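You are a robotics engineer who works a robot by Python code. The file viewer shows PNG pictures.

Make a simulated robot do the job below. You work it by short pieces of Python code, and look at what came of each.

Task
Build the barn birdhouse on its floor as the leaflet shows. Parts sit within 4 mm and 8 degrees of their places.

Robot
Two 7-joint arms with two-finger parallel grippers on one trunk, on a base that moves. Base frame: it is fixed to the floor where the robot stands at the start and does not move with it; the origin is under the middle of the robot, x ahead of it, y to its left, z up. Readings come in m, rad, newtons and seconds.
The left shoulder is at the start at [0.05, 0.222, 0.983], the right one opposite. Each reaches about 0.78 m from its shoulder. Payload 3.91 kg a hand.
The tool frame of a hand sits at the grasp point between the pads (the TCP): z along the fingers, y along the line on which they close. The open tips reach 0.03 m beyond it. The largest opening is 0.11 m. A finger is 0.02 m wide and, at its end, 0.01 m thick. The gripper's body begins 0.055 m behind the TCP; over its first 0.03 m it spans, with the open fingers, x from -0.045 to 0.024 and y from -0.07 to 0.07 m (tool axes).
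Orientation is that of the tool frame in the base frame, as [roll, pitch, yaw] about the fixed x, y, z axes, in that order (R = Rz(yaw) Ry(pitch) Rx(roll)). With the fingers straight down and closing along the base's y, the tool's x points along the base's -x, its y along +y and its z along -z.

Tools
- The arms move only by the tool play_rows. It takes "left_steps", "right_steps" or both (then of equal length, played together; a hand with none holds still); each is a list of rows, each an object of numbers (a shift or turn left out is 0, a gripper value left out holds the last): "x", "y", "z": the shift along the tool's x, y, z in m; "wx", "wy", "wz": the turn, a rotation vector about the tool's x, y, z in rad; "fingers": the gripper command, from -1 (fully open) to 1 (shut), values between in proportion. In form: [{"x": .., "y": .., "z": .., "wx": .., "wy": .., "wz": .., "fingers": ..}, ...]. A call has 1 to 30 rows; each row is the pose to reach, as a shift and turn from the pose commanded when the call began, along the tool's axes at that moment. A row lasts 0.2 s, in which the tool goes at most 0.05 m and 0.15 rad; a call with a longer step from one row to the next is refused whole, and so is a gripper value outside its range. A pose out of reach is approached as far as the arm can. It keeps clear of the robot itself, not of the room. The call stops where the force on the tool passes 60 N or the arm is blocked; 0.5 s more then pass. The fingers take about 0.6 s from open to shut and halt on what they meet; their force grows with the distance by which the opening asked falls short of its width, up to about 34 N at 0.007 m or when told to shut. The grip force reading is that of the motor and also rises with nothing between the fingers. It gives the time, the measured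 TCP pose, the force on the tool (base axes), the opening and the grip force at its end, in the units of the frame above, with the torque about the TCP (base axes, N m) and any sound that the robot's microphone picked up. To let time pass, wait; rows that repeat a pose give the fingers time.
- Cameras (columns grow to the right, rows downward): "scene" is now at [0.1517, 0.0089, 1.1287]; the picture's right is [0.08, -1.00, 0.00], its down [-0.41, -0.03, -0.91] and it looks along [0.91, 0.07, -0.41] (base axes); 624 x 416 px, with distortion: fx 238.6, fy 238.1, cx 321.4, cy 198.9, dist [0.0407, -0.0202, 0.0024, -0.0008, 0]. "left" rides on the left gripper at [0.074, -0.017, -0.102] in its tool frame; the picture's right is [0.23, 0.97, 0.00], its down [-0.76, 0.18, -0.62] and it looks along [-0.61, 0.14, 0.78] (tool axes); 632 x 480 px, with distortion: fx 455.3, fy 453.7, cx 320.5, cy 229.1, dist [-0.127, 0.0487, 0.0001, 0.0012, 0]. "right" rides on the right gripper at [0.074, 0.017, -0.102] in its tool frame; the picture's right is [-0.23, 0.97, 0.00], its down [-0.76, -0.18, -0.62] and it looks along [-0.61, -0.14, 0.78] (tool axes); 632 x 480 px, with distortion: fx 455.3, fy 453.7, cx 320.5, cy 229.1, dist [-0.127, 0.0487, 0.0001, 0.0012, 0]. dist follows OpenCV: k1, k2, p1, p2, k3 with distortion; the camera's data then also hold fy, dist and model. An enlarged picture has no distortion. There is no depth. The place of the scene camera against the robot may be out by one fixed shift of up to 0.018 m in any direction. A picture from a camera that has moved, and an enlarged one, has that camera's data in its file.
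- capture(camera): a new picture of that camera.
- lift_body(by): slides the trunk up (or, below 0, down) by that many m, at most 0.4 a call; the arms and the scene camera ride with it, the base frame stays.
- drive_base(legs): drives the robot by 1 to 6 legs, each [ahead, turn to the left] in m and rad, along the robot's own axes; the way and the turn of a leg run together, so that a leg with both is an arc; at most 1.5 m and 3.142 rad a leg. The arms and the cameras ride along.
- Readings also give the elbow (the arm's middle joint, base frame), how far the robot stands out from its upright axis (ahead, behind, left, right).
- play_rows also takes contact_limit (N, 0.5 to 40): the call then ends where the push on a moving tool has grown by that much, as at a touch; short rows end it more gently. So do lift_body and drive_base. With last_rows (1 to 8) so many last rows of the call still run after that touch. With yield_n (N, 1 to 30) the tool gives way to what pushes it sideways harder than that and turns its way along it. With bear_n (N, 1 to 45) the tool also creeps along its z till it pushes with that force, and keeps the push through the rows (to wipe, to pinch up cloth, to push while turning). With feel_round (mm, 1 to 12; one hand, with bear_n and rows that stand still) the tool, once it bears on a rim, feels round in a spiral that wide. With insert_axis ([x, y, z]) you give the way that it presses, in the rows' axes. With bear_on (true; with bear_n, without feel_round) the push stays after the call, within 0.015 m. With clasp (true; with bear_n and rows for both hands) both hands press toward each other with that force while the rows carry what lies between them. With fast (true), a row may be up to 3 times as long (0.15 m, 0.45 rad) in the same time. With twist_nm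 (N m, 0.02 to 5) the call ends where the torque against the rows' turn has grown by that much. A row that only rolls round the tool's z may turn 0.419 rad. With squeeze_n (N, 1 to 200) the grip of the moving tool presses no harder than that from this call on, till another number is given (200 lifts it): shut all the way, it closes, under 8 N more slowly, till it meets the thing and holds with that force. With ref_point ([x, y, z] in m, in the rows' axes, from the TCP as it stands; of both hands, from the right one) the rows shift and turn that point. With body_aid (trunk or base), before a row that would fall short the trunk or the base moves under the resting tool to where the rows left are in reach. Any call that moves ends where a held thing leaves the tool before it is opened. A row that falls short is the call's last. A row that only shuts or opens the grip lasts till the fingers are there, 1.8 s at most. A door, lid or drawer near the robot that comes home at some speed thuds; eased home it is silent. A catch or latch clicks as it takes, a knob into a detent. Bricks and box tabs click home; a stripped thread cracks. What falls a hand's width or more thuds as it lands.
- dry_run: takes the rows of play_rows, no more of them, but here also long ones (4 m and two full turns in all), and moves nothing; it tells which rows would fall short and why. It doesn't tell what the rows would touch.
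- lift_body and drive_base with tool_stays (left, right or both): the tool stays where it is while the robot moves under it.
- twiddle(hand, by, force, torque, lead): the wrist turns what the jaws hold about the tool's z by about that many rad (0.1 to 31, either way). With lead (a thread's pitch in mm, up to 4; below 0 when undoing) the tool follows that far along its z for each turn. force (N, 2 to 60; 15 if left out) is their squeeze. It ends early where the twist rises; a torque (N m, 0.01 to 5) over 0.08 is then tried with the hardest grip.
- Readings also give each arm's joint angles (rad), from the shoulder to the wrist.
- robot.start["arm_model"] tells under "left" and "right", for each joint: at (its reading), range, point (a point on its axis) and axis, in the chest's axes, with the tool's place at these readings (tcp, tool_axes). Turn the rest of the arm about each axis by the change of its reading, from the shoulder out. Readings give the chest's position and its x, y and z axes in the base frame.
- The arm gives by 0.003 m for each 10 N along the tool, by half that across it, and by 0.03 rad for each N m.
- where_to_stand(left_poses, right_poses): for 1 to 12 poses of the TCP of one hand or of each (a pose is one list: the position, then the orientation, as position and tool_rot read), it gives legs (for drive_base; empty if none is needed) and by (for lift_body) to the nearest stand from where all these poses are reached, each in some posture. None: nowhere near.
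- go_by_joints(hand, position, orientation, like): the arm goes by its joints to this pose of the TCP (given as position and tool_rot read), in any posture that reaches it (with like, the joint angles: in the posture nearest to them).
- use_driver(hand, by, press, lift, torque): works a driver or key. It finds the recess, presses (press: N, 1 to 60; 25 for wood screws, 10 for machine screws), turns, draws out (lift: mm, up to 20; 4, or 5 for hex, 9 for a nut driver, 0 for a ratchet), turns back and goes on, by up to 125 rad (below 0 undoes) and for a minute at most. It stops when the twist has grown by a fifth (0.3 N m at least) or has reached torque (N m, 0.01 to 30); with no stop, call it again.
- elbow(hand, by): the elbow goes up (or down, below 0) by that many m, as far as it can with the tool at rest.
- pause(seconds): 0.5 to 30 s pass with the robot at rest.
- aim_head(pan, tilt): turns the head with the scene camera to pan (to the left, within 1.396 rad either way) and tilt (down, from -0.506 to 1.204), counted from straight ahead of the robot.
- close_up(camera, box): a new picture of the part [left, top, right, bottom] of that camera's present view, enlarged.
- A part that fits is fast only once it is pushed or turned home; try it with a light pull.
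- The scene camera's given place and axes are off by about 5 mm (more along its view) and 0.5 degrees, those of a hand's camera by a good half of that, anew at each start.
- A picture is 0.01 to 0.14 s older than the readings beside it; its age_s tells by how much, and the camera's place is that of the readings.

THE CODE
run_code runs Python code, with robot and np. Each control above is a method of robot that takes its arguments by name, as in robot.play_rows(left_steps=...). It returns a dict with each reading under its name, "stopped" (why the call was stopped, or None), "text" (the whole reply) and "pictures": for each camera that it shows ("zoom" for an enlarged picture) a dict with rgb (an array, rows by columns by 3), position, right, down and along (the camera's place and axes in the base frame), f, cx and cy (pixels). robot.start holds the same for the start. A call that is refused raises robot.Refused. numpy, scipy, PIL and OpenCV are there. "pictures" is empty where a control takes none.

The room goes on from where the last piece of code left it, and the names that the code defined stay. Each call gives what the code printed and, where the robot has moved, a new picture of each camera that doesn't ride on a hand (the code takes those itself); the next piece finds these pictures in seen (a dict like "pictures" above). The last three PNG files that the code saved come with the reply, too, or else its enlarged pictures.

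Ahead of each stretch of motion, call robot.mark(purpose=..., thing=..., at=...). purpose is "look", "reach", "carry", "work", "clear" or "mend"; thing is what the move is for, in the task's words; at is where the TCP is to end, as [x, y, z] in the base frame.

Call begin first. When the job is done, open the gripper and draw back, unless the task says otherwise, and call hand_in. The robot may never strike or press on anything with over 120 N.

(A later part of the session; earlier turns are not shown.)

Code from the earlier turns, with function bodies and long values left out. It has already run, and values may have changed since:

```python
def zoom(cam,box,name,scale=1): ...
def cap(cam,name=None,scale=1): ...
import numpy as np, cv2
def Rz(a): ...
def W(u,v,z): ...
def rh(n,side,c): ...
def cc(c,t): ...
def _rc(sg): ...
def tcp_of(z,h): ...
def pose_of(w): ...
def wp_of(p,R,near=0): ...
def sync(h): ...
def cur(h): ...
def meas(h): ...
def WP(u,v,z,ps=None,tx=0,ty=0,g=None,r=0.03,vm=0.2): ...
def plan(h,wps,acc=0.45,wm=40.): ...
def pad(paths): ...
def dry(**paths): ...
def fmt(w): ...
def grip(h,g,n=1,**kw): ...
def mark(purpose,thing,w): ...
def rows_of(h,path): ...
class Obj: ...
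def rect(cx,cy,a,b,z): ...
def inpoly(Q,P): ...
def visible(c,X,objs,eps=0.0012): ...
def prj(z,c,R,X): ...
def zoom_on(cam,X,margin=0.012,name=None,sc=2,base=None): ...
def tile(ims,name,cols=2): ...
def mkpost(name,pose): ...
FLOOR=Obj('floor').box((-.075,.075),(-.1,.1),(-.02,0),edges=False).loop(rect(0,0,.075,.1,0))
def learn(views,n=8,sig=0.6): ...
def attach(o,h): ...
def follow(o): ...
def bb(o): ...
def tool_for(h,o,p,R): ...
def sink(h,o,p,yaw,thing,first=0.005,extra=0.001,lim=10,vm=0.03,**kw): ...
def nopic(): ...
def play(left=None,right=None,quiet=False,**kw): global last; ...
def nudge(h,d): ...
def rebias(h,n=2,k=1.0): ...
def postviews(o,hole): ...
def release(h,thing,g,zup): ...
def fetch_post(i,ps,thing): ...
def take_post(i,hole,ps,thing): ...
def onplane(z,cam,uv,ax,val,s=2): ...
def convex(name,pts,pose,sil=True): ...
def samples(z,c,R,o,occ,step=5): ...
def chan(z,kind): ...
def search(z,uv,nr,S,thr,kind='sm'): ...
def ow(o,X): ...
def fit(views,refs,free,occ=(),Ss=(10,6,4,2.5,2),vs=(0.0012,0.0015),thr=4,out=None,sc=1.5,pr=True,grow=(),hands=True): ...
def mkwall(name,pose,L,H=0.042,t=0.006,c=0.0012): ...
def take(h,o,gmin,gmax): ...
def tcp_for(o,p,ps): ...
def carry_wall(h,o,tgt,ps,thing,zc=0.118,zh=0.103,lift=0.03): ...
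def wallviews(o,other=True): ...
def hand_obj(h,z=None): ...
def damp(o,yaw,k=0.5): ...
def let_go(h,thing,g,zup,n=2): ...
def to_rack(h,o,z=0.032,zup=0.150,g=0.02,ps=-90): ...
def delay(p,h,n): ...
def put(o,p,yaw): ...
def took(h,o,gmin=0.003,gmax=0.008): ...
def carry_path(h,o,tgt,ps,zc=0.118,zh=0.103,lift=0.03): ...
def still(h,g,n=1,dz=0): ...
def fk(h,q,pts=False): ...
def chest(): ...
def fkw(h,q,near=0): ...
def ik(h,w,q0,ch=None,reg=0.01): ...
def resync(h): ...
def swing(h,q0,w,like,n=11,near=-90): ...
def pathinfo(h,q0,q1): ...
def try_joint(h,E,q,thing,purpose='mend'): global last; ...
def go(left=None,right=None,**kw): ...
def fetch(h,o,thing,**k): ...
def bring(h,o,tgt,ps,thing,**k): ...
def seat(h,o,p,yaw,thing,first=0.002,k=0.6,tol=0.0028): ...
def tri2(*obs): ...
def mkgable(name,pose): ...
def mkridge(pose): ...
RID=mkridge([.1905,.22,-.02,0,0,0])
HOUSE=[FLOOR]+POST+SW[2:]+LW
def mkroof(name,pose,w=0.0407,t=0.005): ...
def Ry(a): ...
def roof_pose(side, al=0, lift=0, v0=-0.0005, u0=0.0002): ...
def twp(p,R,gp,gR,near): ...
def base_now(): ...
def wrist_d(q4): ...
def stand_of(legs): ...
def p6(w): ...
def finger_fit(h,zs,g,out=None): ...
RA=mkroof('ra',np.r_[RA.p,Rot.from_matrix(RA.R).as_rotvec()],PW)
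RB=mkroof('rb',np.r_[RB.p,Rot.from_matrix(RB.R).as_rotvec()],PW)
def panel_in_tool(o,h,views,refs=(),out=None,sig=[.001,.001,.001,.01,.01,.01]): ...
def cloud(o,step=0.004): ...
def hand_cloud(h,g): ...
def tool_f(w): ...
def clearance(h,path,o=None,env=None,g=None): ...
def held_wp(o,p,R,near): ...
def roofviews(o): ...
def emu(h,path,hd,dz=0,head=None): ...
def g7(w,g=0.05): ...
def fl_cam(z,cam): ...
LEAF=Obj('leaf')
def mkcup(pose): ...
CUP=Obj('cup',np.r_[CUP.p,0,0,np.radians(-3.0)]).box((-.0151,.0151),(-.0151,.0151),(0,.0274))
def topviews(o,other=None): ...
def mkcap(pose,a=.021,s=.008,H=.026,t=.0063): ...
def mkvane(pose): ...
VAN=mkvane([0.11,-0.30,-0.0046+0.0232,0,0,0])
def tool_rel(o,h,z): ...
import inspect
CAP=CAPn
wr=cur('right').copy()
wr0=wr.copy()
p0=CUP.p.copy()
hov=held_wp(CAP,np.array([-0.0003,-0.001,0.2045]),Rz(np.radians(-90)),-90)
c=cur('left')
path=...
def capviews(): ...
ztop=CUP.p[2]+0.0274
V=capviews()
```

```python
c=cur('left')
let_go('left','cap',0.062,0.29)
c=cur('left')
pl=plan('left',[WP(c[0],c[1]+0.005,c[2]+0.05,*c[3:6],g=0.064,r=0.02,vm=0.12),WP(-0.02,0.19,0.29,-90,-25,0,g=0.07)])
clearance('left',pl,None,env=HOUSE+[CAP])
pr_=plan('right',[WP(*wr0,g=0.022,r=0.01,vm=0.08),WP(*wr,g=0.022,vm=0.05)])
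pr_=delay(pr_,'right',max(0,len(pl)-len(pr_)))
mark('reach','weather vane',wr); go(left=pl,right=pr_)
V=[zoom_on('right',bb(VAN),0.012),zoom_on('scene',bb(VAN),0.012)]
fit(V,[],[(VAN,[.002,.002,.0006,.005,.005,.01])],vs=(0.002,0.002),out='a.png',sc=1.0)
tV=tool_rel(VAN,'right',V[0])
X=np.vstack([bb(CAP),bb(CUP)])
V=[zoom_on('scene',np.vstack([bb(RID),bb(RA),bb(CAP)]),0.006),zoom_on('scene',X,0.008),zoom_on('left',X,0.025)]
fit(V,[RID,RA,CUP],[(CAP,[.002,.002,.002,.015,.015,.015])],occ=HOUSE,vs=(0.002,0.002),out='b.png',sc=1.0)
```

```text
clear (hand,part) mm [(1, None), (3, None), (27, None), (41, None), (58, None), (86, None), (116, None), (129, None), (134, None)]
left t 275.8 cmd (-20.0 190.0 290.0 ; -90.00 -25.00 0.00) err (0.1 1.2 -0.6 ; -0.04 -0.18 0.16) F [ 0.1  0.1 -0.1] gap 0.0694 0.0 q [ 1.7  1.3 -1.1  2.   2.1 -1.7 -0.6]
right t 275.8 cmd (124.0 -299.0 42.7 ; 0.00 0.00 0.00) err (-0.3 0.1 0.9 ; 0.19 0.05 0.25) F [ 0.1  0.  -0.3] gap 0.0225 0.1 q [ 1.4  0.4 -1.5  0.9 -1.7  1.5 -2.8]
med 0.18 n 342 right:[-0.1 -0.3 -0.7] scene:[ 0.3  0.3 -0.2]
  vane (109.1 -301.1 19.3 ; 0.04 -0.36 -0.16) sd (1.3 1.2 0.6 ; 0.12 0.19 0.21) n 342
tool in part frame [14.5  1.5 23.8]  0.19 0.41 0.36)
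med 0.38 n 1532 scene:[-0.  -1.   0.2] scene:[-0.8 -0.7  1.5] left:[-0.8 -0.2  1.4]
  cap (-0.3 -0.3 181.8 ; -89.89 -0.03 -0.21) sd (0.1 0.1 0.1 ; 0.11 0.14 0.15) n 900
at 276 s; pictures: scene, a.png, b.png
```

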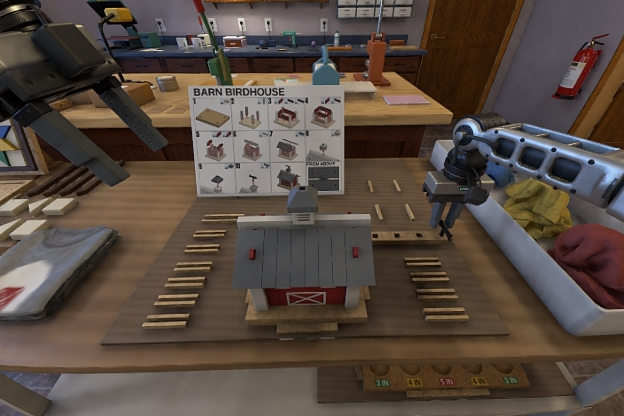

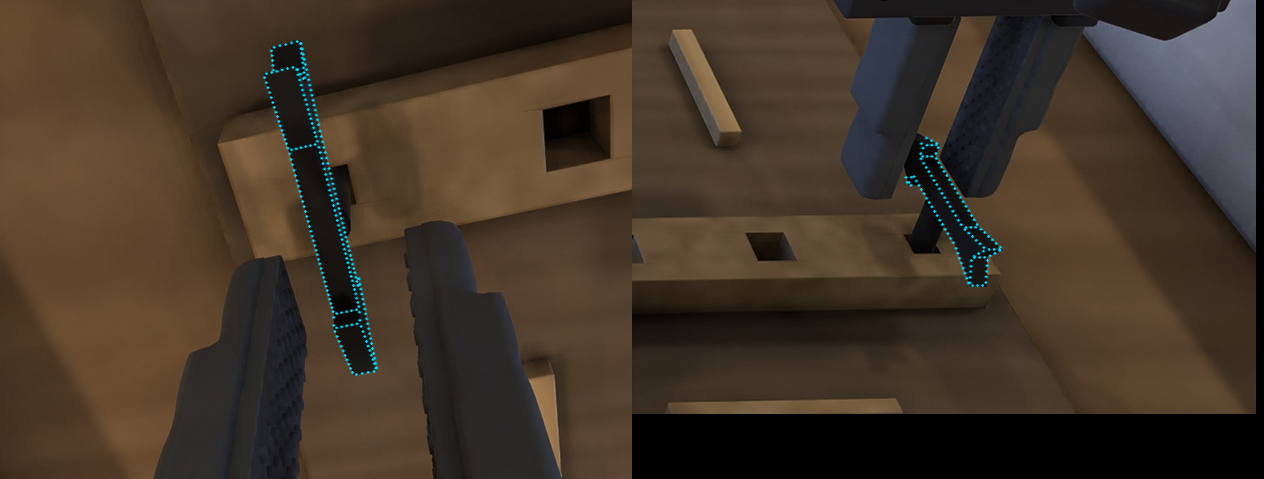

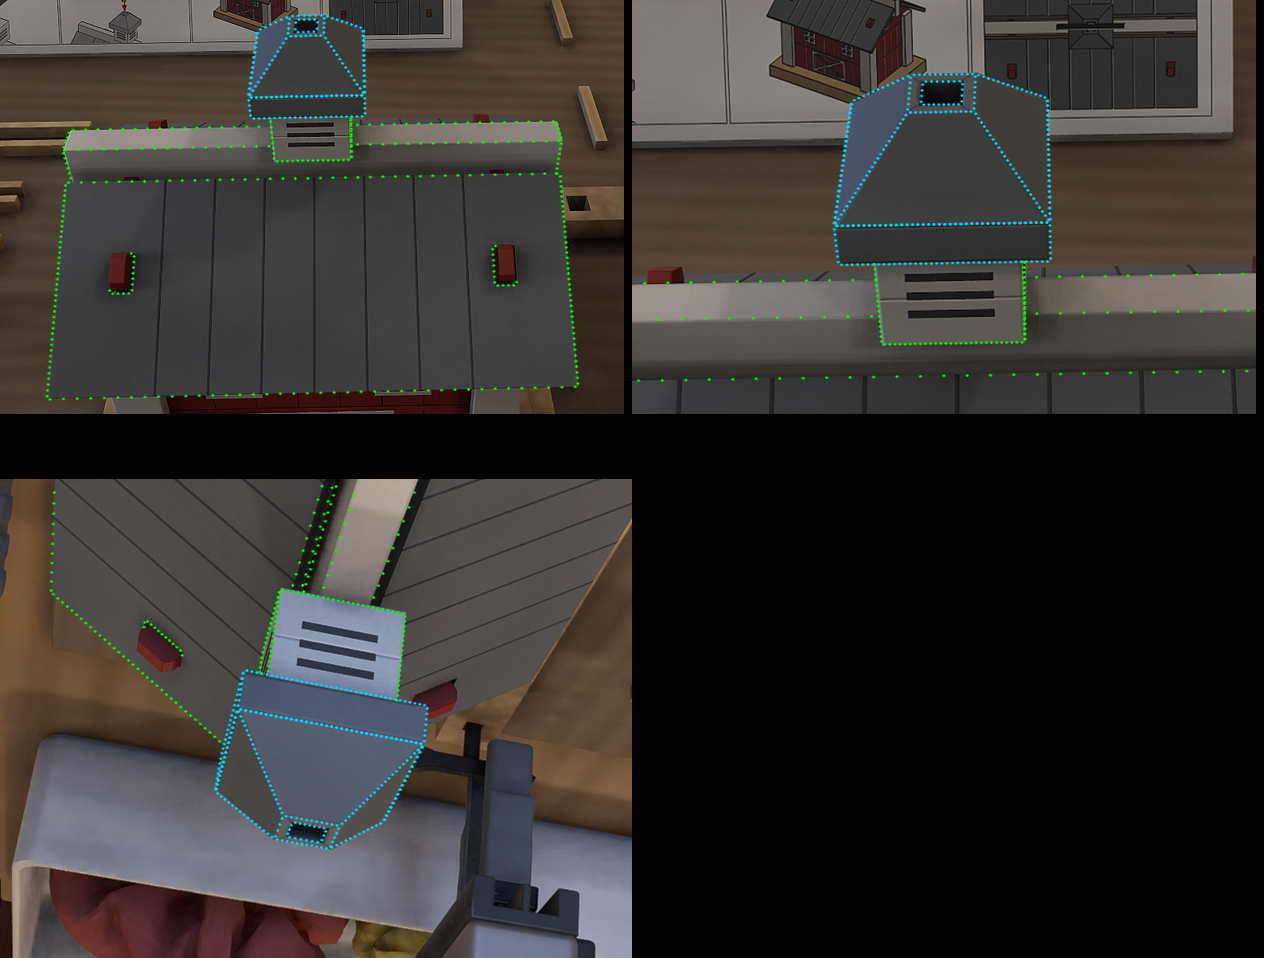

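```python
z1=zoom_on('left',bb(VAN),0.02)
z2=zoom('scene',[232,158,292,198],None) if False else robot.close_up(camera='scene',box=[226,158,286,198])['pictures']['zoom']
z3=robot.close_up(camera='scene',box=[268,150,346,202])['pictures']['zoom']
z4=robot.close_up(camera='scene',box=[190,158,250,198])['pictures']['zoom']
tile([z1['rgb'],z2['rgb'],z3['rgb'],z4['rgb']],'a.png')
from PIL import Image
im=z3['rgb']; Image.fromarray(cv2.resize(np.clip(im.astype(float)*1.6,0,255).astype(np.uint8),None,fx=2,fy=2,interpolation=cv2.INTER_CUBIC)).save('b.png')
```

```text
at 276 s; pictures: a.png, b.png
```

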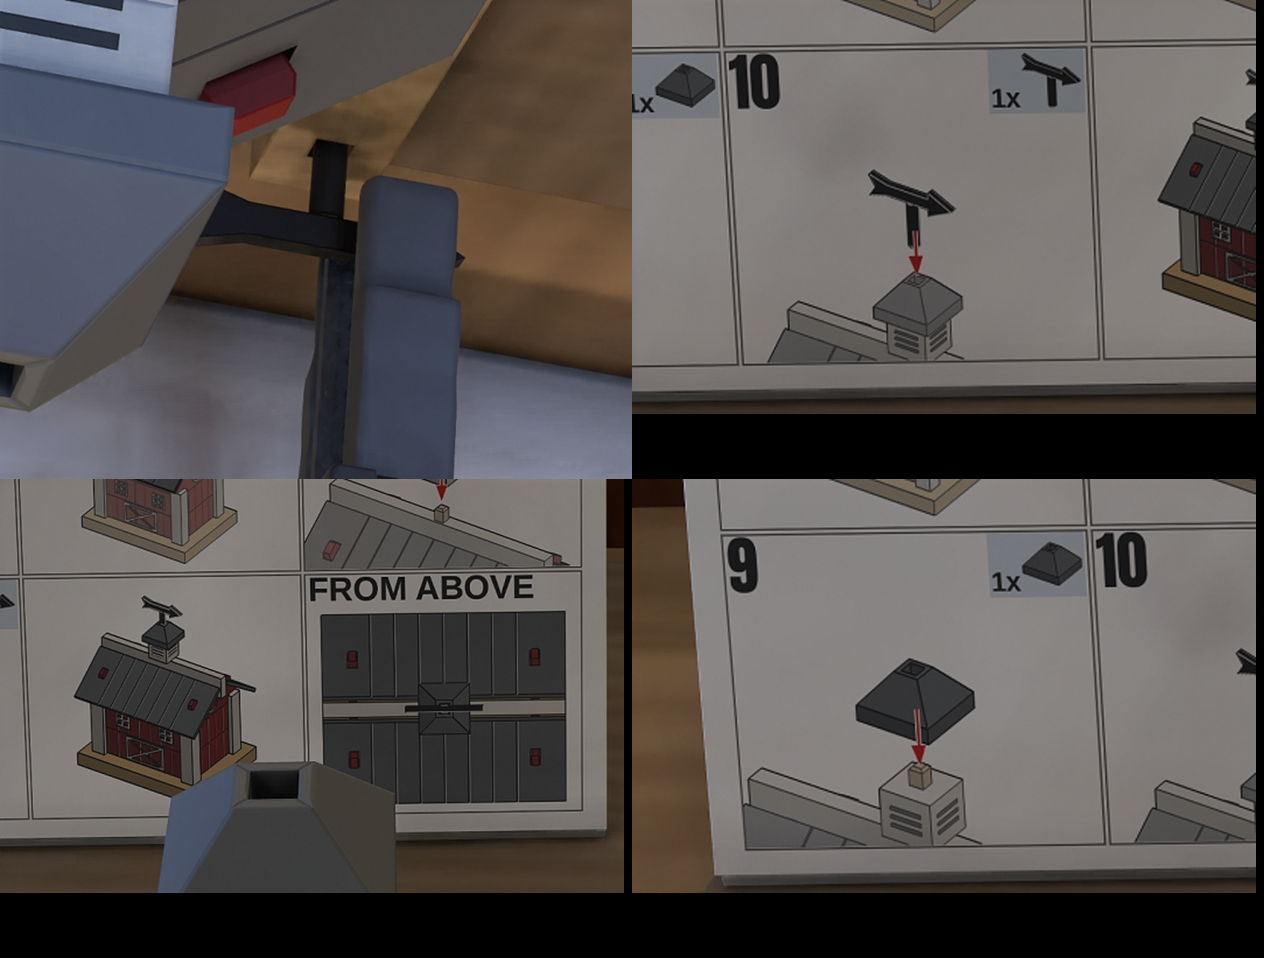

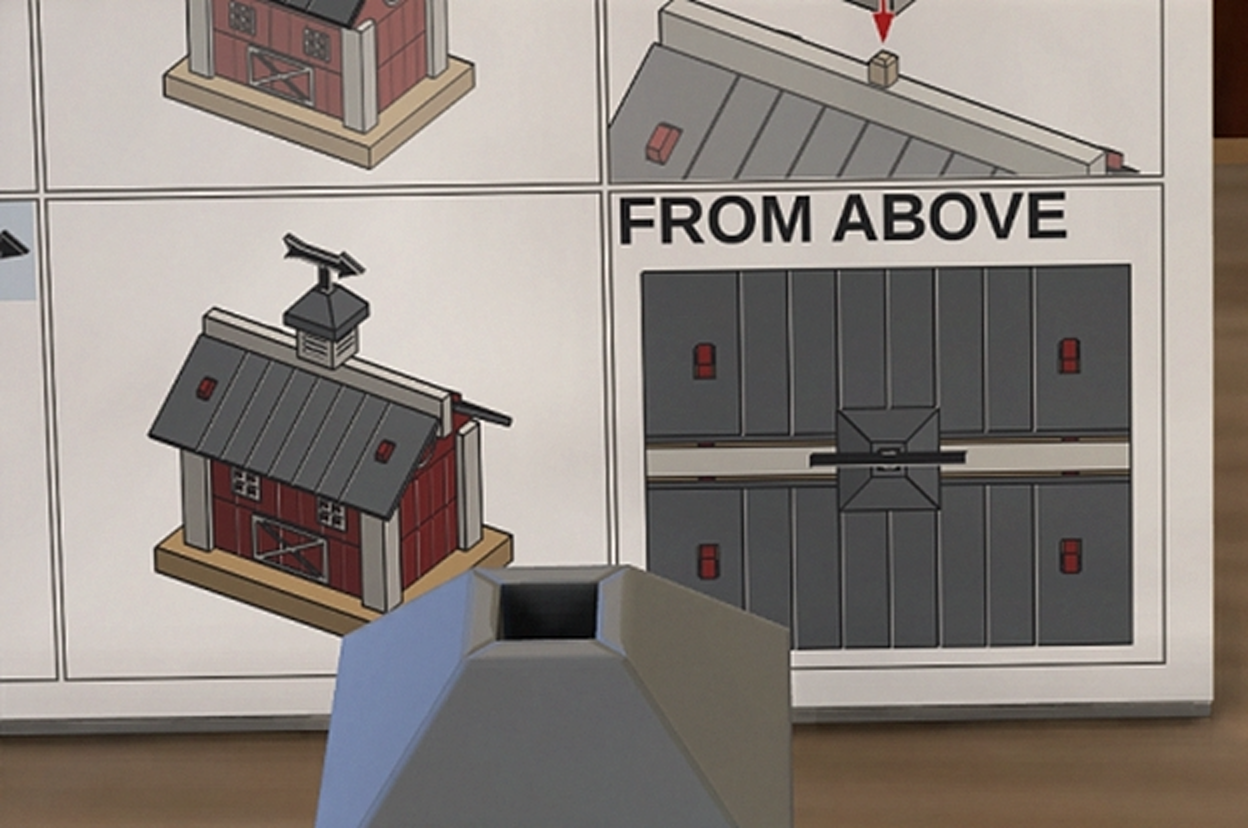

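```python
w=cur('right').copy(); w[0]+=0.0017; w[1]-=0.0013
mark('reach','weather vane',w)
play(right=np.array([np.r_[w,0.016],np.r_[w,0.0],np.r_[w,0.0]]))
V=[zoom_on('right',bb(VAN),0.012),zoom_on('scene',bb(VAN),0.012),zoom_on('left',bb(VAN),0.012)]
fit(V,[],[(VAN,[.002,.002,.0006,.01,.01,.02])],occ=HOUSE+[CAP],vs=(0.002,0.002),out='a.png',sc=1.0)
tV=tool_rel(VAN,'right',V[0])
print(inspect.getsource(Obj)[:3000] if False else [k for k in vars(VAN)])
```

```text
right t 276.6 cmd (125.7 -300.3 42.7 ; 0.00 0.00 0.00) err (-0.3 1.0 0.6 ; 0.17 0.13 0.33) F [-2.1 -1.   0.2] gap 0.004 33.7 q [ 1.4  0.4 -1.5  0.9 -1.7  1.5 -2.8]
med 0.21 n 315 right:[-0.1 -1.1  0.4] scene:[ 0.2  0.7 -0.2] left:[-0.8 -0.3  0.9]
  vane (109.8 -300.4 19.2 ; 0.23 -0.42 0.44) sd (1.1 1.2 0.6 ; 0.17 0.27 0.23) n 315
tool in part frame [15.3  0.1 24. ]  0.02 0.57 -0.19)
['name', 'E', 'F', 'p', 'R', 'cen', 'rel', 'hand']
at 277 s; pictures: scene, a.png
```

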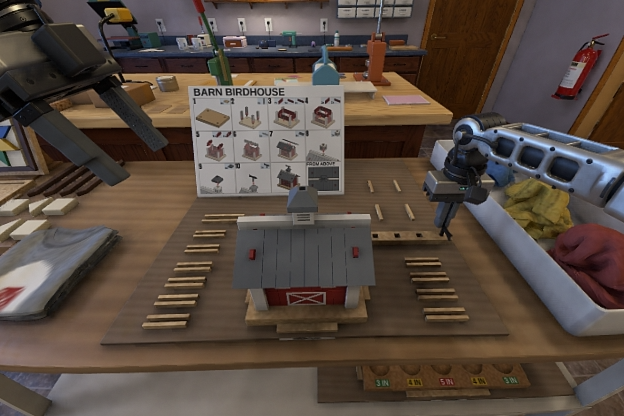

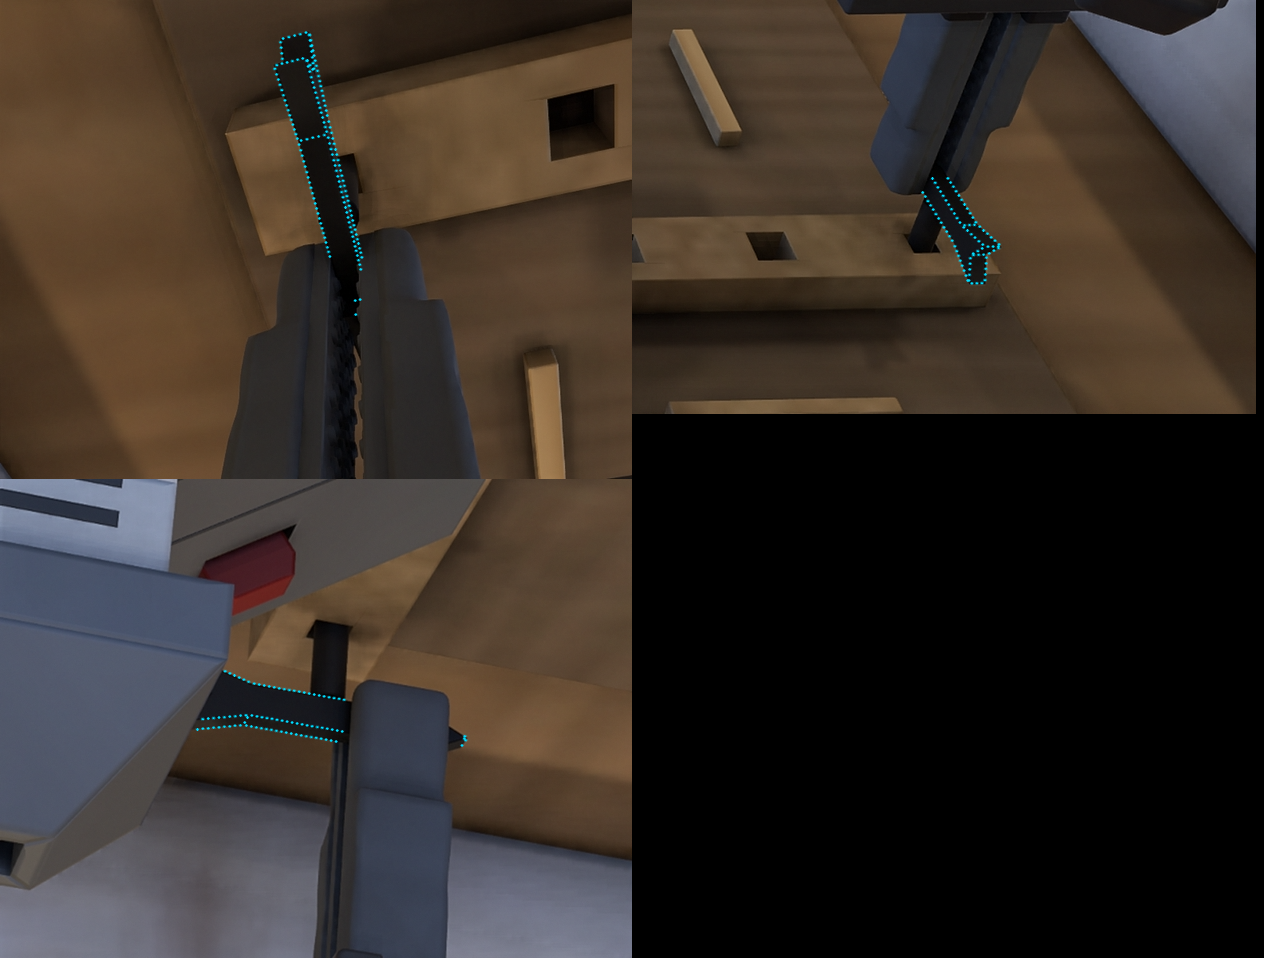

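```python
HOUSE.append(CAP)
hov=held_wp(VAN,np.array([CAP.p[0],CAP.p[1],0.254]),Rz(np.radians(-90)),-90); print(fmt(hov))
c=cur('right')
path=plan('right',[WP(c[0]-0.0007,c[1]-0.0005,c[2]+0.022,0,0,0,r=0.003,vm=0.06),WP(c[0]-0.001,c[1],c[2]+0.07,0,0,0,r=0.03,vm=0.15),WP(0.06,-0.19,0.25,-45,0,0,r=0.07),WP(0.003,-0.045,0.305,-87,hov[4],hov[5],r=0.025),WP(*hov,vm=0.12)])
print(len(path)); clearance('right',path,VAN,env=HOUSE+[LEAF,hand_obj('left')],g=0.005)
print(np.round(path[:6],4))
mark('carry','weather vane',hov); go(right=path); follow(VAN)
def vanviews():
    X=np.vstack([bb(CAP),bb(VAN)])
    return [zoom_on('scene',np.vstack([bb(RID),bb(CAP),bb(VAN)]),0.006),zoom_on('scene',X,0.004),zoom_on('right',X,0.01),zoom_on('left',X,0.006)]
V=vanviews()
fit(V,[RID,CUP,CAP],[(VAN,[.002,.002,.002,.015,.015,.015])],occ=HOUSE,vs=(0.002,0.002),out='a.png',sc=1.0)
tool_rel(VAN,'right',V[2])
```

```text
(-0.3 -15.6 278.0 ; -89.98 -0.19 -0.57)
17
clear (hand,part) mm [(132, 199), (133, 201), (138, 200), (144, 192), (136, 169), (127, 144), (131, 123), (125, 101), (113, 85), (103, 78), (97, 71), (95, 61), (75, 50), (64, 40), (60, 35), (46, 21), (41, 16)]
[[  0.1255  -0.3004   0.0505   0.       0.       0.       0.    ]
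 [  0.1251  -0.3007   0.0622   0.       0.       0.       0.    ]
 [  0.1249  -0.3006   0.0833   0.       0.       0.       0.    ]
 [  0.1218  -0.2953   0.1138  -2.059    0.       0.       0.    ]
 [  0.1113  -0.2773   0.1413  -9.3518   0.       0.       0.    ]
 [  0.1     -0.2582   0.1651 -17.1829   0.       0.       0.    ]]
right t 280.4 cmd (-0.3 -15.6 278.0 ; -89.98 -0.19 -0.57) err (0.1 1.2 1.0 ; 0.21 -0.13 0.06) F [-0.2  0.7 -0.5] gap 0.004 34.0 q [ 2.  -0.  -1.5  1.3 -1.2  1.7 -0.4]
med 0.36 n 1796 scene:[-1.2 -0.5  0.9] scene:[-1.1 -0.5  1.7] right:[0.1 0.3 2.8] left:[-1.1 -0.1 -0.3]
  vane (-0.7 0.5 255.3 ; -89.61 -0.40 -0.30) sd (0.1 0.1 0.1 ; 0.13 0.13 0.24) n 460
tool in part frame [15.   0.5 26.1]  -0.10 0.07 0.09)
at 280 s; pictures: scene, a.png
```

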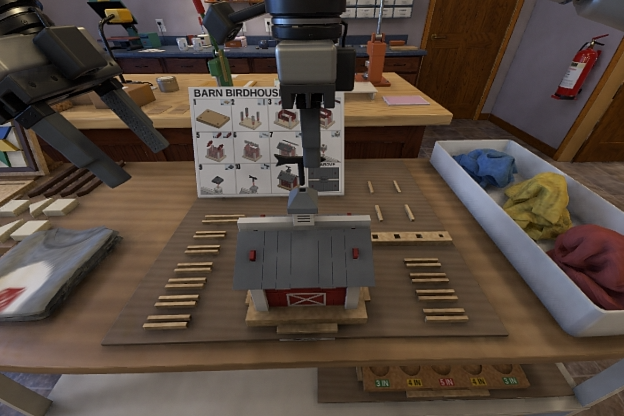

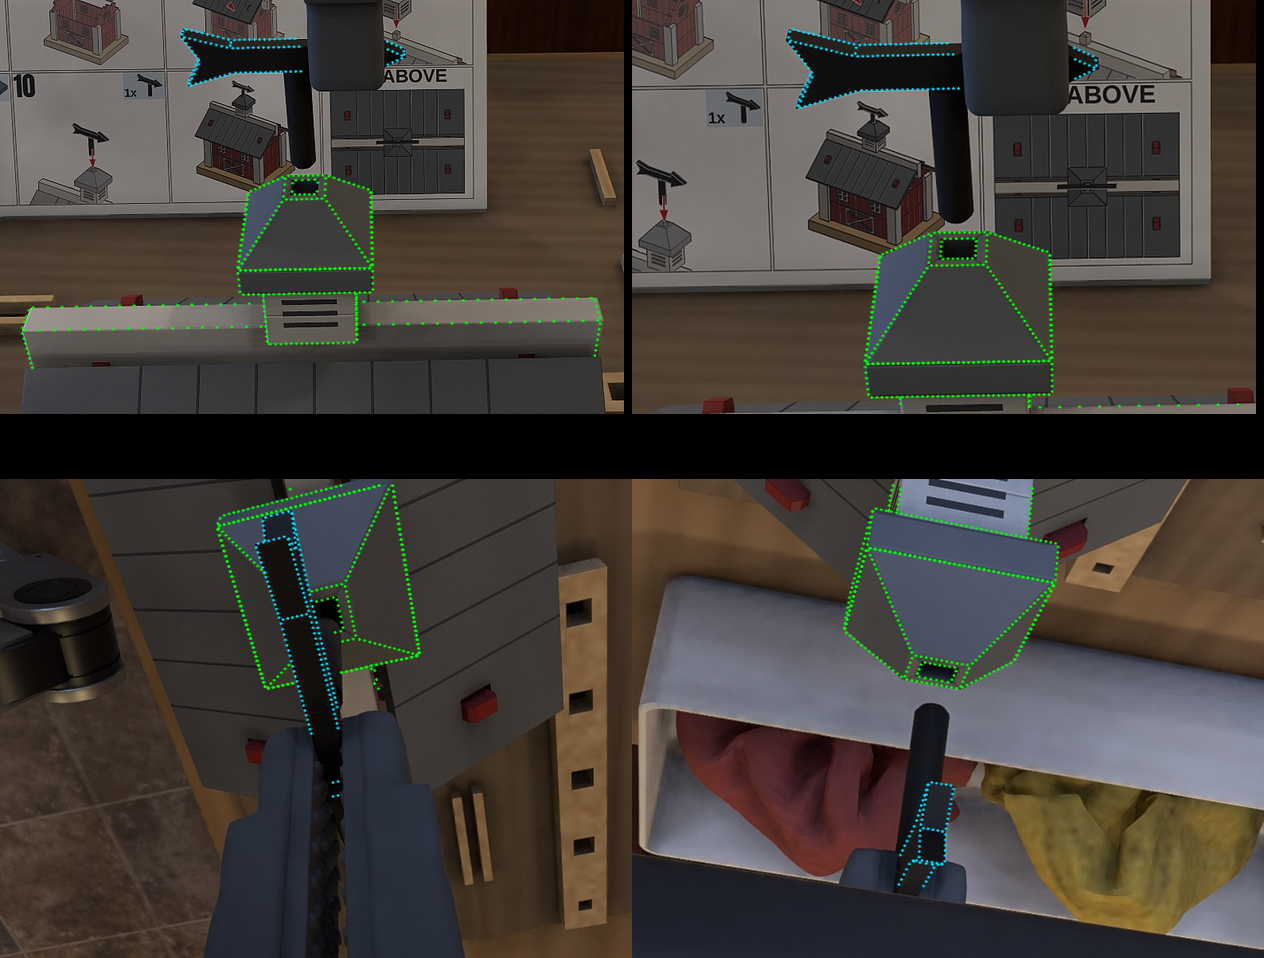

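```python
from scipy.ndimage import map_coordinates
def stem_meas(show='a.png',zr=(0.008,0.026)):
    tip=VAN.p+VAN.R@np.array([0,0,-0.036])
    X=np.vstack([bb(CAP),[tip+[0,0,0.022]]])
    Vs=[zoom_on('scene',X,0.002),zoom_on('left',X,0.002)]
    fit(Vs,[CAP],[],occ=HOUSE+[VAN],vs=(0.002,0.002),pr=True)
    ims=[];planes=[]
    for z in Vs:
        c,R=z['c']; g=z['rgb'].astype(float).mean(2); im=cv2.resize(np.clip(z['rgb']*1.3,0,255).astype(np.uint8),None,fx=2,fy=2,interpolation=cv2.INTER_CUBIC).copy(); res=[]
        for s in np.linspace(-0.032,-0.018,15):
            P=VAN.p+VAN.R@np.array([0,0,s]); n=np.cross([0,0,1.],P-c); n/=np.linalg.norm(n)
            t=np.linspace(-0.0065,0.0065,261); uv=prj(z,c,R,P+t[:,None]*n); I=map_coordinates(g,[uv[:,1],uv[:,0]],order=1)
            d=np.gradient(np.convolve(I,np.ones(5)/5,'same')); d[:6]=0; d[-6:]=0
            a=np.argmin(d[:110]); b=150+np.argmax(d[150:])
            res.append((s,(t[a]+t[b])/2,t[b]-t[a],*(P+n*(t[a]+t[b])/2)))
            for k in (a,b): cv2.circle(im,tuple(((uv[k]+0.5)*2-0.5).round().astype(int)),2,(255,0,0),-1)
        res=np.array(res); print(z['cam'],'n',n.round(2),'off',(res[:,1]*1000).round(2),'w',(res[:,2]*1000).round(1)); planes.append((n,np.median(res[:8,3:]@n)))
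        for s in (-0.034,-0.036,-0.038):
            a=np.linspace(0,2*np.pi,24); uv=prj(z,c,R,VAN.p+np.stack([0.0036*np.cos(a),0.0036*np.sin(a),s+0*a],1)@VAN.R.T)
            for p in uv: cv2.circle(im,tuple(((p+0.5)*2-0.5).round().astype(int)),1,(0,255,0) if s!=-0.036 else (255,255,0),-1)
        ims.append(im)
    xy=np.linalg.solve(np.array([p[0][:2] for p in planes]),[p[1] for p in planes]); print('stem',xy*1000,'cap',CAP.p*1000)
    from PIL import Image
    Image.fromarray(ims[0]).save('a.png'); Image.fromarray(ims[1]).save('b.png')
    return xy
xy=stem_meas()
```

```text
med 0.45 n 780 scene:[-1.  -0.7  1.5] left:[-0.3  0.1  0.1]
scene n [-0.08  1.    0.  ] off [-0.48 -0.5  -0.45 -0.45 -0.5  -0.48 -0.25 -0.03 -0.48 -0.48 -0.45 -0.45 -0.45 -0.42 -0.42] w [7.9 8.  7.9 7.9 7.9 7.9 8.3 8.8 7.9 7.9 8.  7.9 8.  7.9 7.9]
left n [ 0.99  0.12 -0.  ] off [ 0.2   0.17  0.17  0.17  0.2   0.2   0.25  0.2   0.17  0.17  0.2   0.15  0.12 -0.92 -0.97] w [7.9 7.8 7.8 7.8 7.9 7.8 7.7 7.8 7.8 7.8 7.8 7.9 7.8 5.6 5.6]
stem [-0.3001 -0.1441] cap [ -0.32    -0.2943 181.8402]
at 280 s; pictures: a.png, b.png
```

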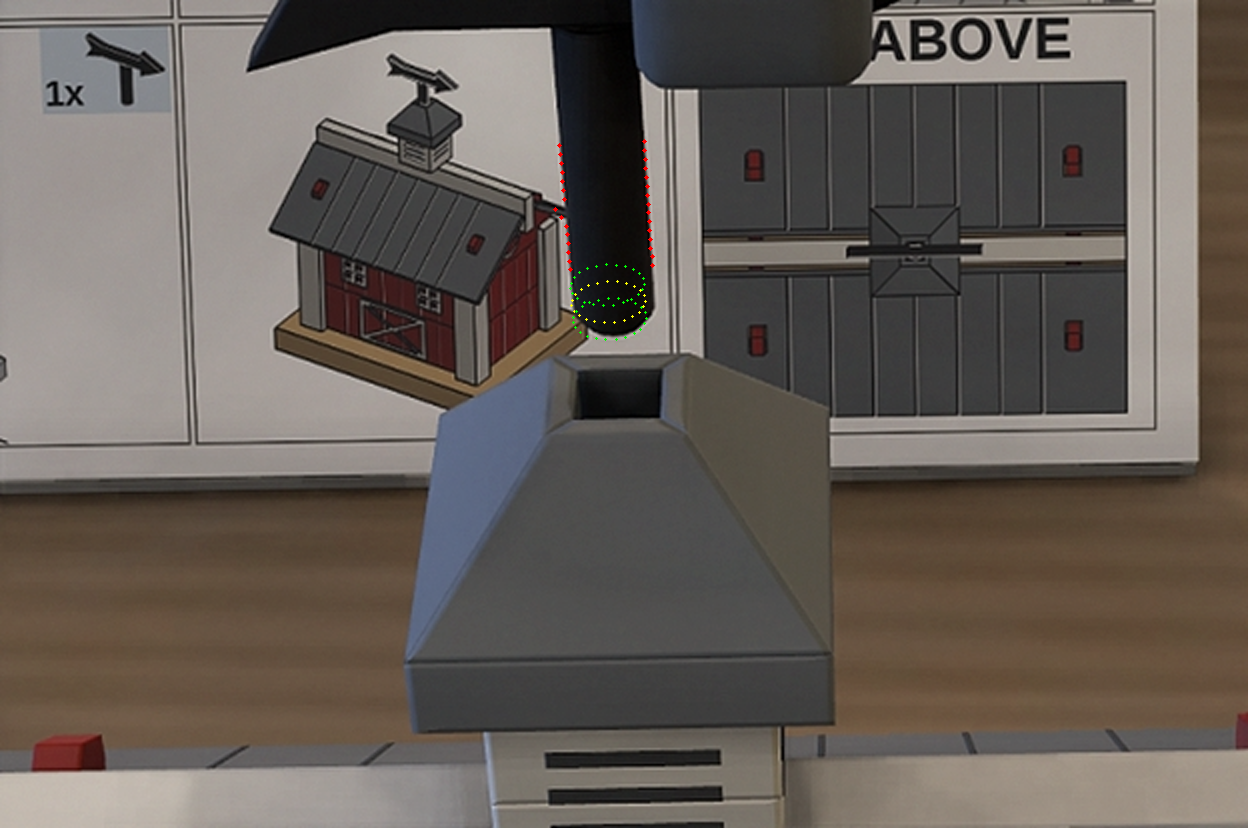

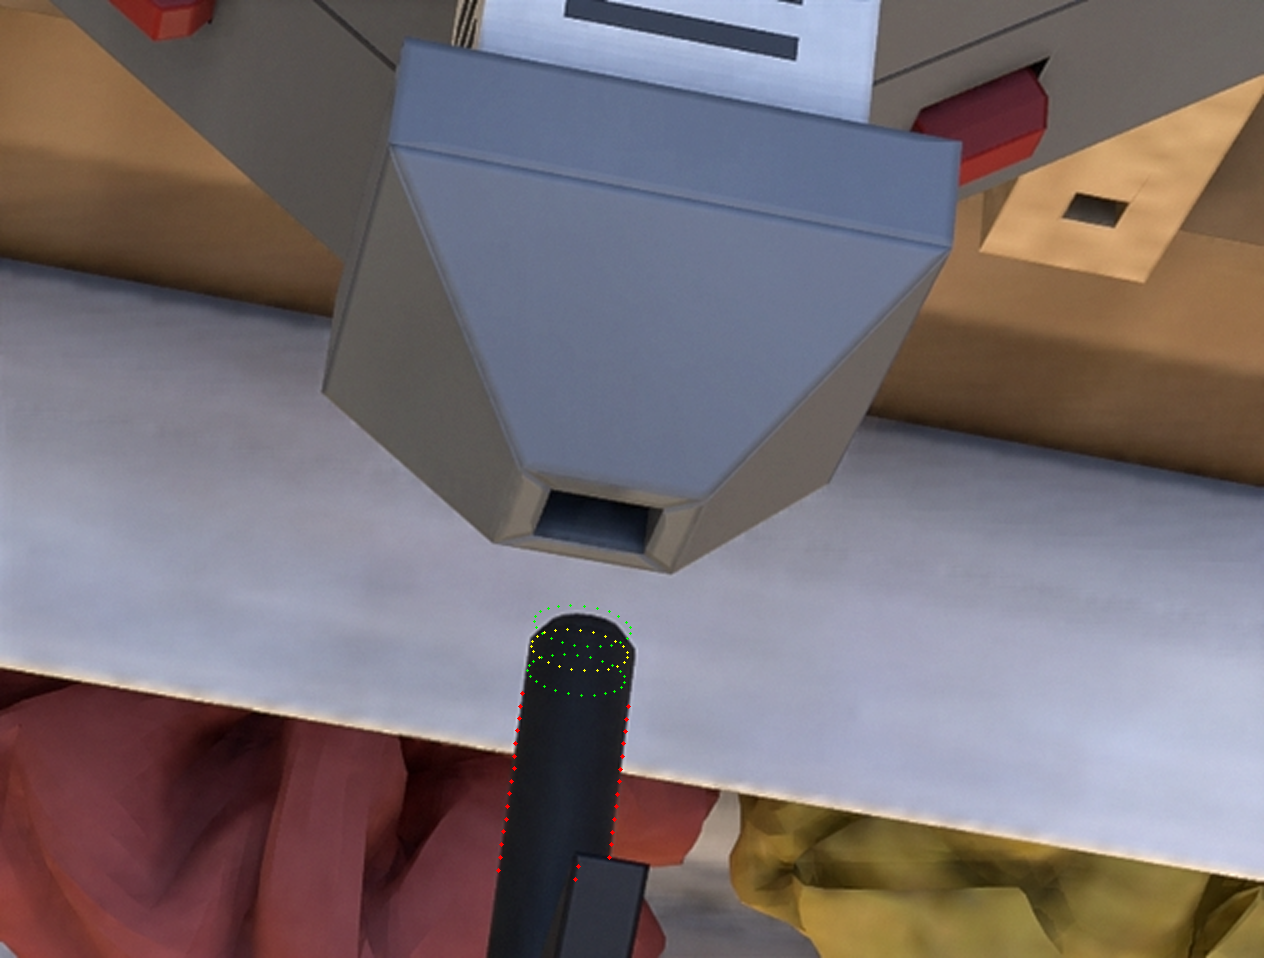

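```python
c=cur('right'); b=c.copy(); b[2]-=0.026; b[1]-=0.0001
path=plan('right',[WP(*b,vm=0.02)]); mark('carry','weather vane',b)
r=play(right=path,contact_limit=6); print(r['stopped'])
follow(VAN); V=vanviews()
fit(V,[RID,CUP,CAP],[(VAN,[.002,.002,.002,.015,.015,.015])],occ=HOUSE,vs=(0.002,0.002),out='a.png',sc=1.0)
tool_rel(VAN,'right',V[2]); print('stem in the hole by',(0.2083-(VAN.p[2]-0.0378))*1000)
```

```text
right t 282.2 cmd (-0.3 -15.7 252.0 ; -89.98 -0.19 -0.57) err (-0.5 -0.1 2.8 ; 0.30 0.08 0.02) F [ 0.9 -0.1  4.9] gap 0.004 34.3 q [ 1.9  0.  -1.5  1.3 -1.3  1.7 -0.4]
None
med 0.38 n 1924 scene:[-1.1  0.3  0.8] scene:[-1.4  0.1  1.4] right:[-0.   0.6  1.2] left:[-0.5  1.  -0.3]
  vane (-0.7 0.1 231.3 ; -89.59 -0.08 -0.27) sd (0.1 0.1 0.1 ; 0.11 0.12 0.21) n 486
tool in part frame [15.2  0.2 24.2]  -0.09 0.23 0.05)
stem in the hole by 14.81499062400457
at 282 s; pictures: scene, a.png
```

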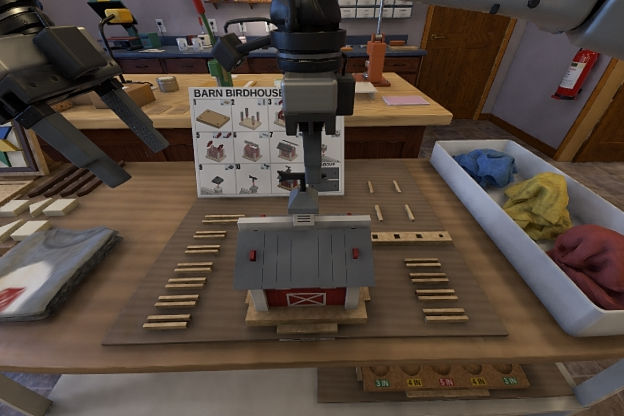

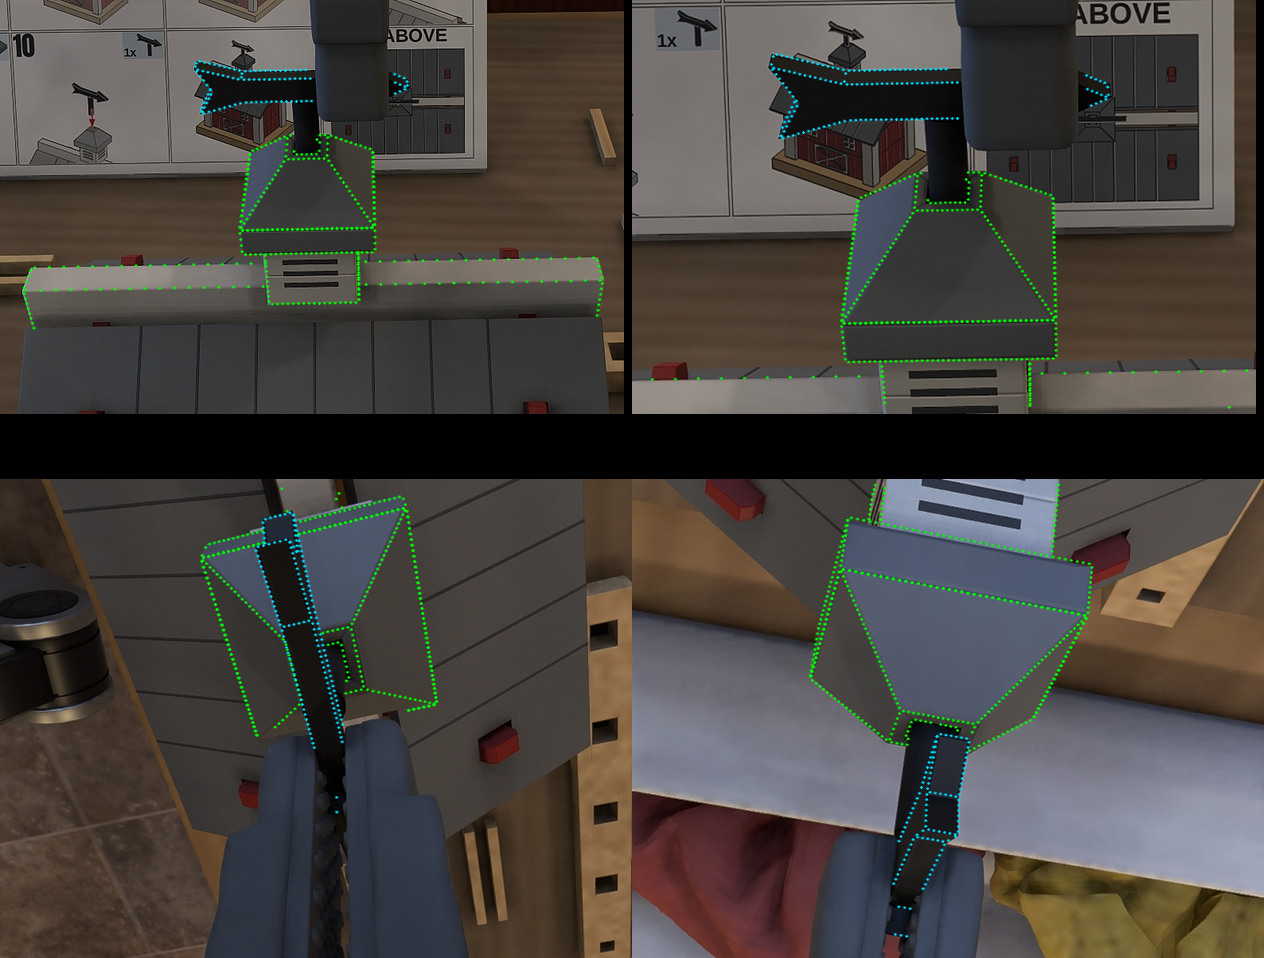

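```python
let_go('right','weather vane',0.028,0.32)
c=cur('right')
pr_=plan('right',[WP(c[0],c[1],c[2]+0.045,*c[3:6],g=0.04,r=0.015,vm=0.12),WP(-0.03,-0.19,0.32,-70,0,0,g=0.07)])
clearance('right',pr_,None,env=HOUSE+[VAN])
mark('clear','weather vane',[-0.03,-0.19,0.32]); go(right=pr_)
X=np.vstack([bb(CAP),bb(VAN),bb(CUP)])
V=[zoom_on('scene',np.vstack([bb(RID),bb(RA),bb(VAN)]),0.006),zoom_on('scene',X,0.004),zoom_on('left',X,0.012)]
fit(V,[RID,RA,CUP],[(CAP,[.002,.002,.002,.015,.015,.015]),(VAN,[.002,.002,.002,.03,.03,.05])],occ=HOUSE,vs=(0.002,0.002),out='a.png',sc=1.0)
z=zoom_on('scene',np.vstack([bb(FLOOR),bb(VAN)]),0.02,'b.png',2)
```

```text
clear (hand,part) mm [(12, None), (22, None), (39, None), (58, None), (86, None), (117, None), (139, None), (146, None)]
right t 285.2 cmd (-30.0 -190.0 320.0 ; -70.00 0.00 0.00) err (-0.2 -0.4 0.5 ; 0.03 -0.08 0.08) F [ 0.1 -0.1 -0.4] gap 0.0697 0.0 q [ 2.1  0.5 -1.6  1.6 -1.1  1.8 -1. ]
med 0.33 n 1837 scene:[-0.2 -0.7  0.6] scene:[-0.2 -0.6  0.8] left:[-0.5 -0.   0.1]
  cap (-0.3 -0.9 181.7 ; -90.07 -0.16 0.16) sd (0.1 0.1 0.1 ; 0.11 0.14 0.15) n 843
  vane (-0.3 -0.8 231.2 ; -89.57 0.09 0.50) sd (0.1 0.1 0.1 ; 0.14 0.12 0.40) n 439
at 285 s; pictures: scene, a.png, b.png
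```

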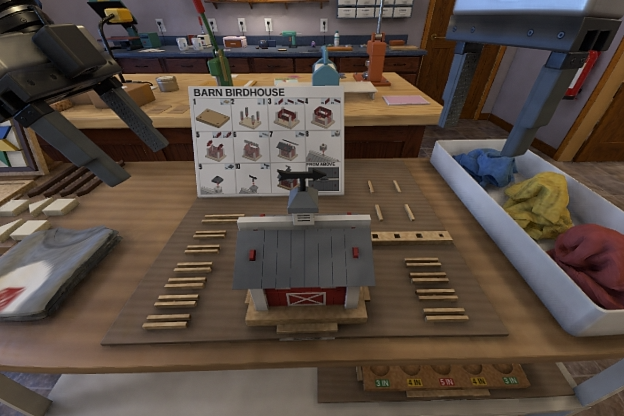

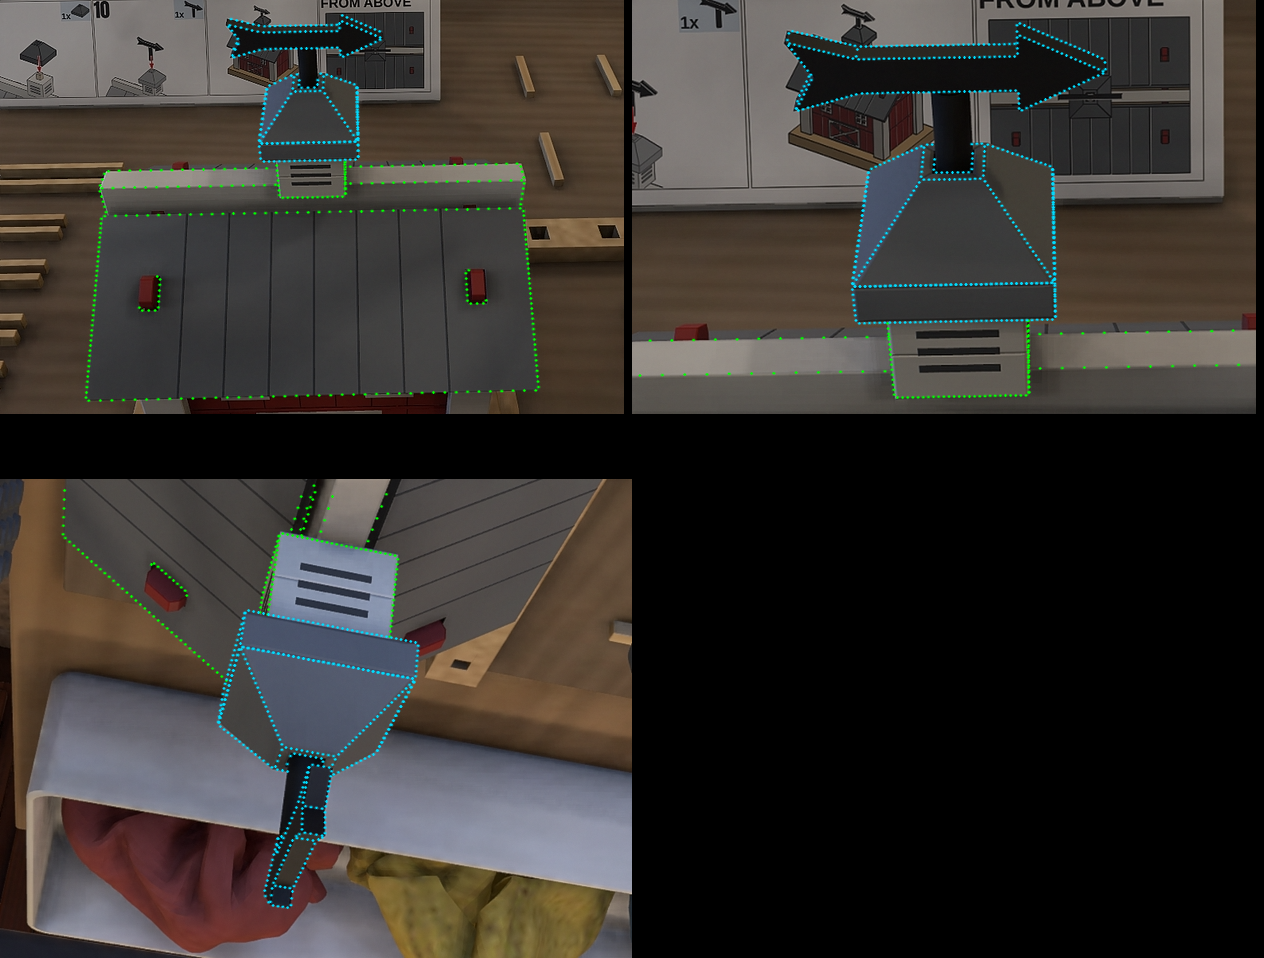

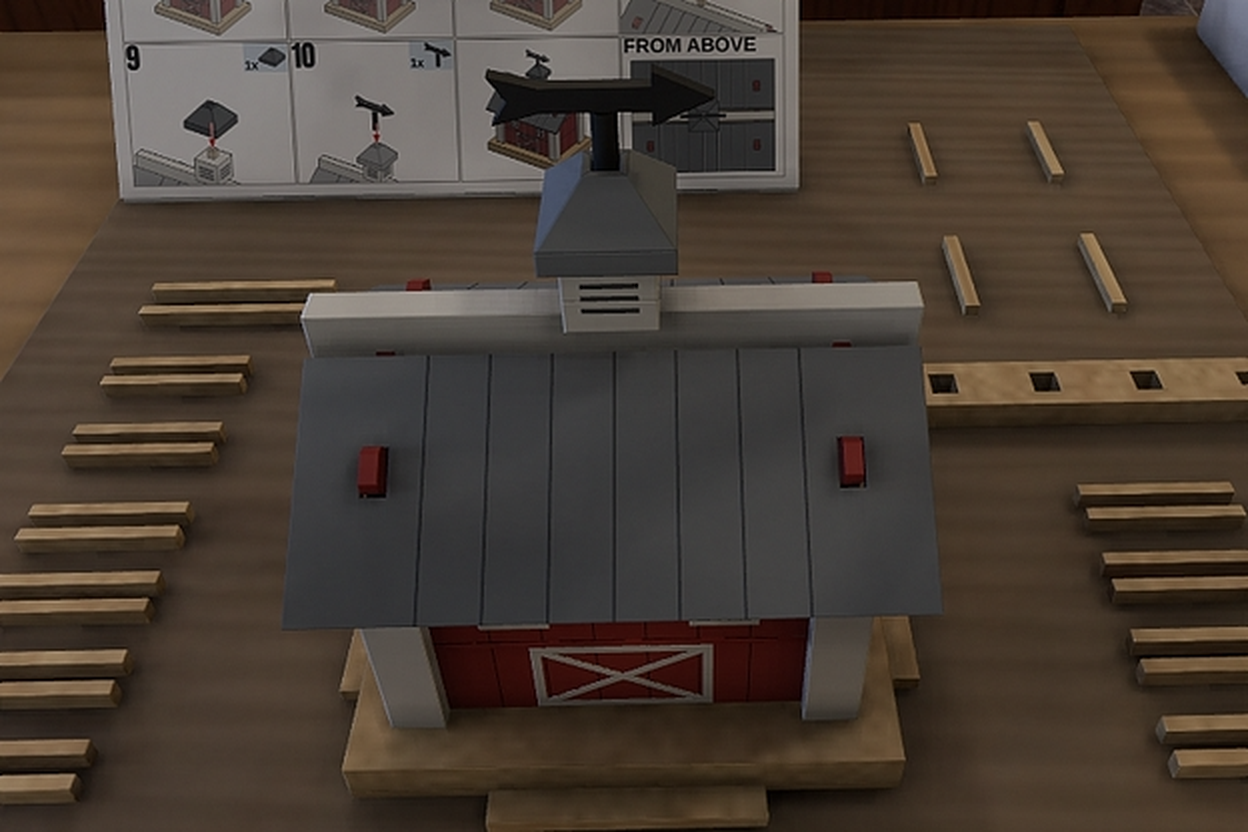

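```python
X=np.vstack([bb(FLOOR),bb(VAN),bb(RA),bb(RB)])
V=[zoom_on('scene',X,0.01),zoom_on('scene',np.vstack([bb(FLOOR),bb(RA)]),0.004),zoom_on('left',np.vstack([bb(RA),bb(RB),bb(VAN),bb(RID)]),0.004)]
s6=[.001,.001,.001,.01,.01,.01]
before={o.name:o.wp() for o in (RID,RA,RB,CUP,CAP,VAN)}
free=[RID,RA,RB,CUP,CAP,VAN]
refs=[o for o in HOUSE if all(o is not f for f in free)]
fit(V,refs,[(o,s6) for o in free],vs=(0.002,0.002),out='a.png',sc=1.0)
for k,v in before.items(): print('before',k,fmt(v))
l=cap('left','l.png',1.5); s=cap('scene','s.png',2)
```

```text
med 0.32 n 2036 scene:[ 0.2 -0.5  0.5] scene:[ 0.5 -0.6  0.8] left:[-0.6  0.6 -0.9]
  ridge (-0.0 -0.7 122.7 ; 0.25 0.13 0.02) sd (0.3 0.2 0.3 ; 0.17 0.19 0.33) n 168
  ra (-44.8 -0.5 117.5 ; 0.15 0.11 -34.93) sd (0.1 0.1 0.2 ; 0.08 0.09 0.16) n 529
  rb (45.4 0.7 117.0 ; -179.38 -0.14 34.63) sd (0.3 0.5 0.5 ; 0.15 0.17 0.18) n 180
  cup (-0.4 -0.3 154.3 ; 90.42 0.23 0.03) sd (0.2 0.3 0.3 ; 0.47 0.52 0.50) n 63
  cap (-0.2 -0.9 181.7 ; -90.07 -0.01 0.25) sd (0.2 0.2 0.2 ; 0.29 0.35 0.33) n 269
  vane (-0.2 -0.7 230.9 ; -89.51 0.05 0.56) sd (0.2 0.3 0.2 ; 0.31 0.31 0.53) n 135
before ridge (0.3 -0.4 122.6 ; 0.08 0.10 0.05)
before ra (-44.8 -0.3 117.4 ; 0.06 0.21 -34.82)
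before rb (45.1 0.7 117.3 ; -179.68 -0.06 34.79)
before cup (-0.3 -0.5 154.4 ; 90.34 0.34 0.06)
before cap (-0.3 -0.9 181.7 ; -90.07 -0.16 0.16)
before vane (-0.3 -0.8 231.2 ; -89.57 0.09 0.50)
at 285 s; pictures: a.png, l.png, s.png
```

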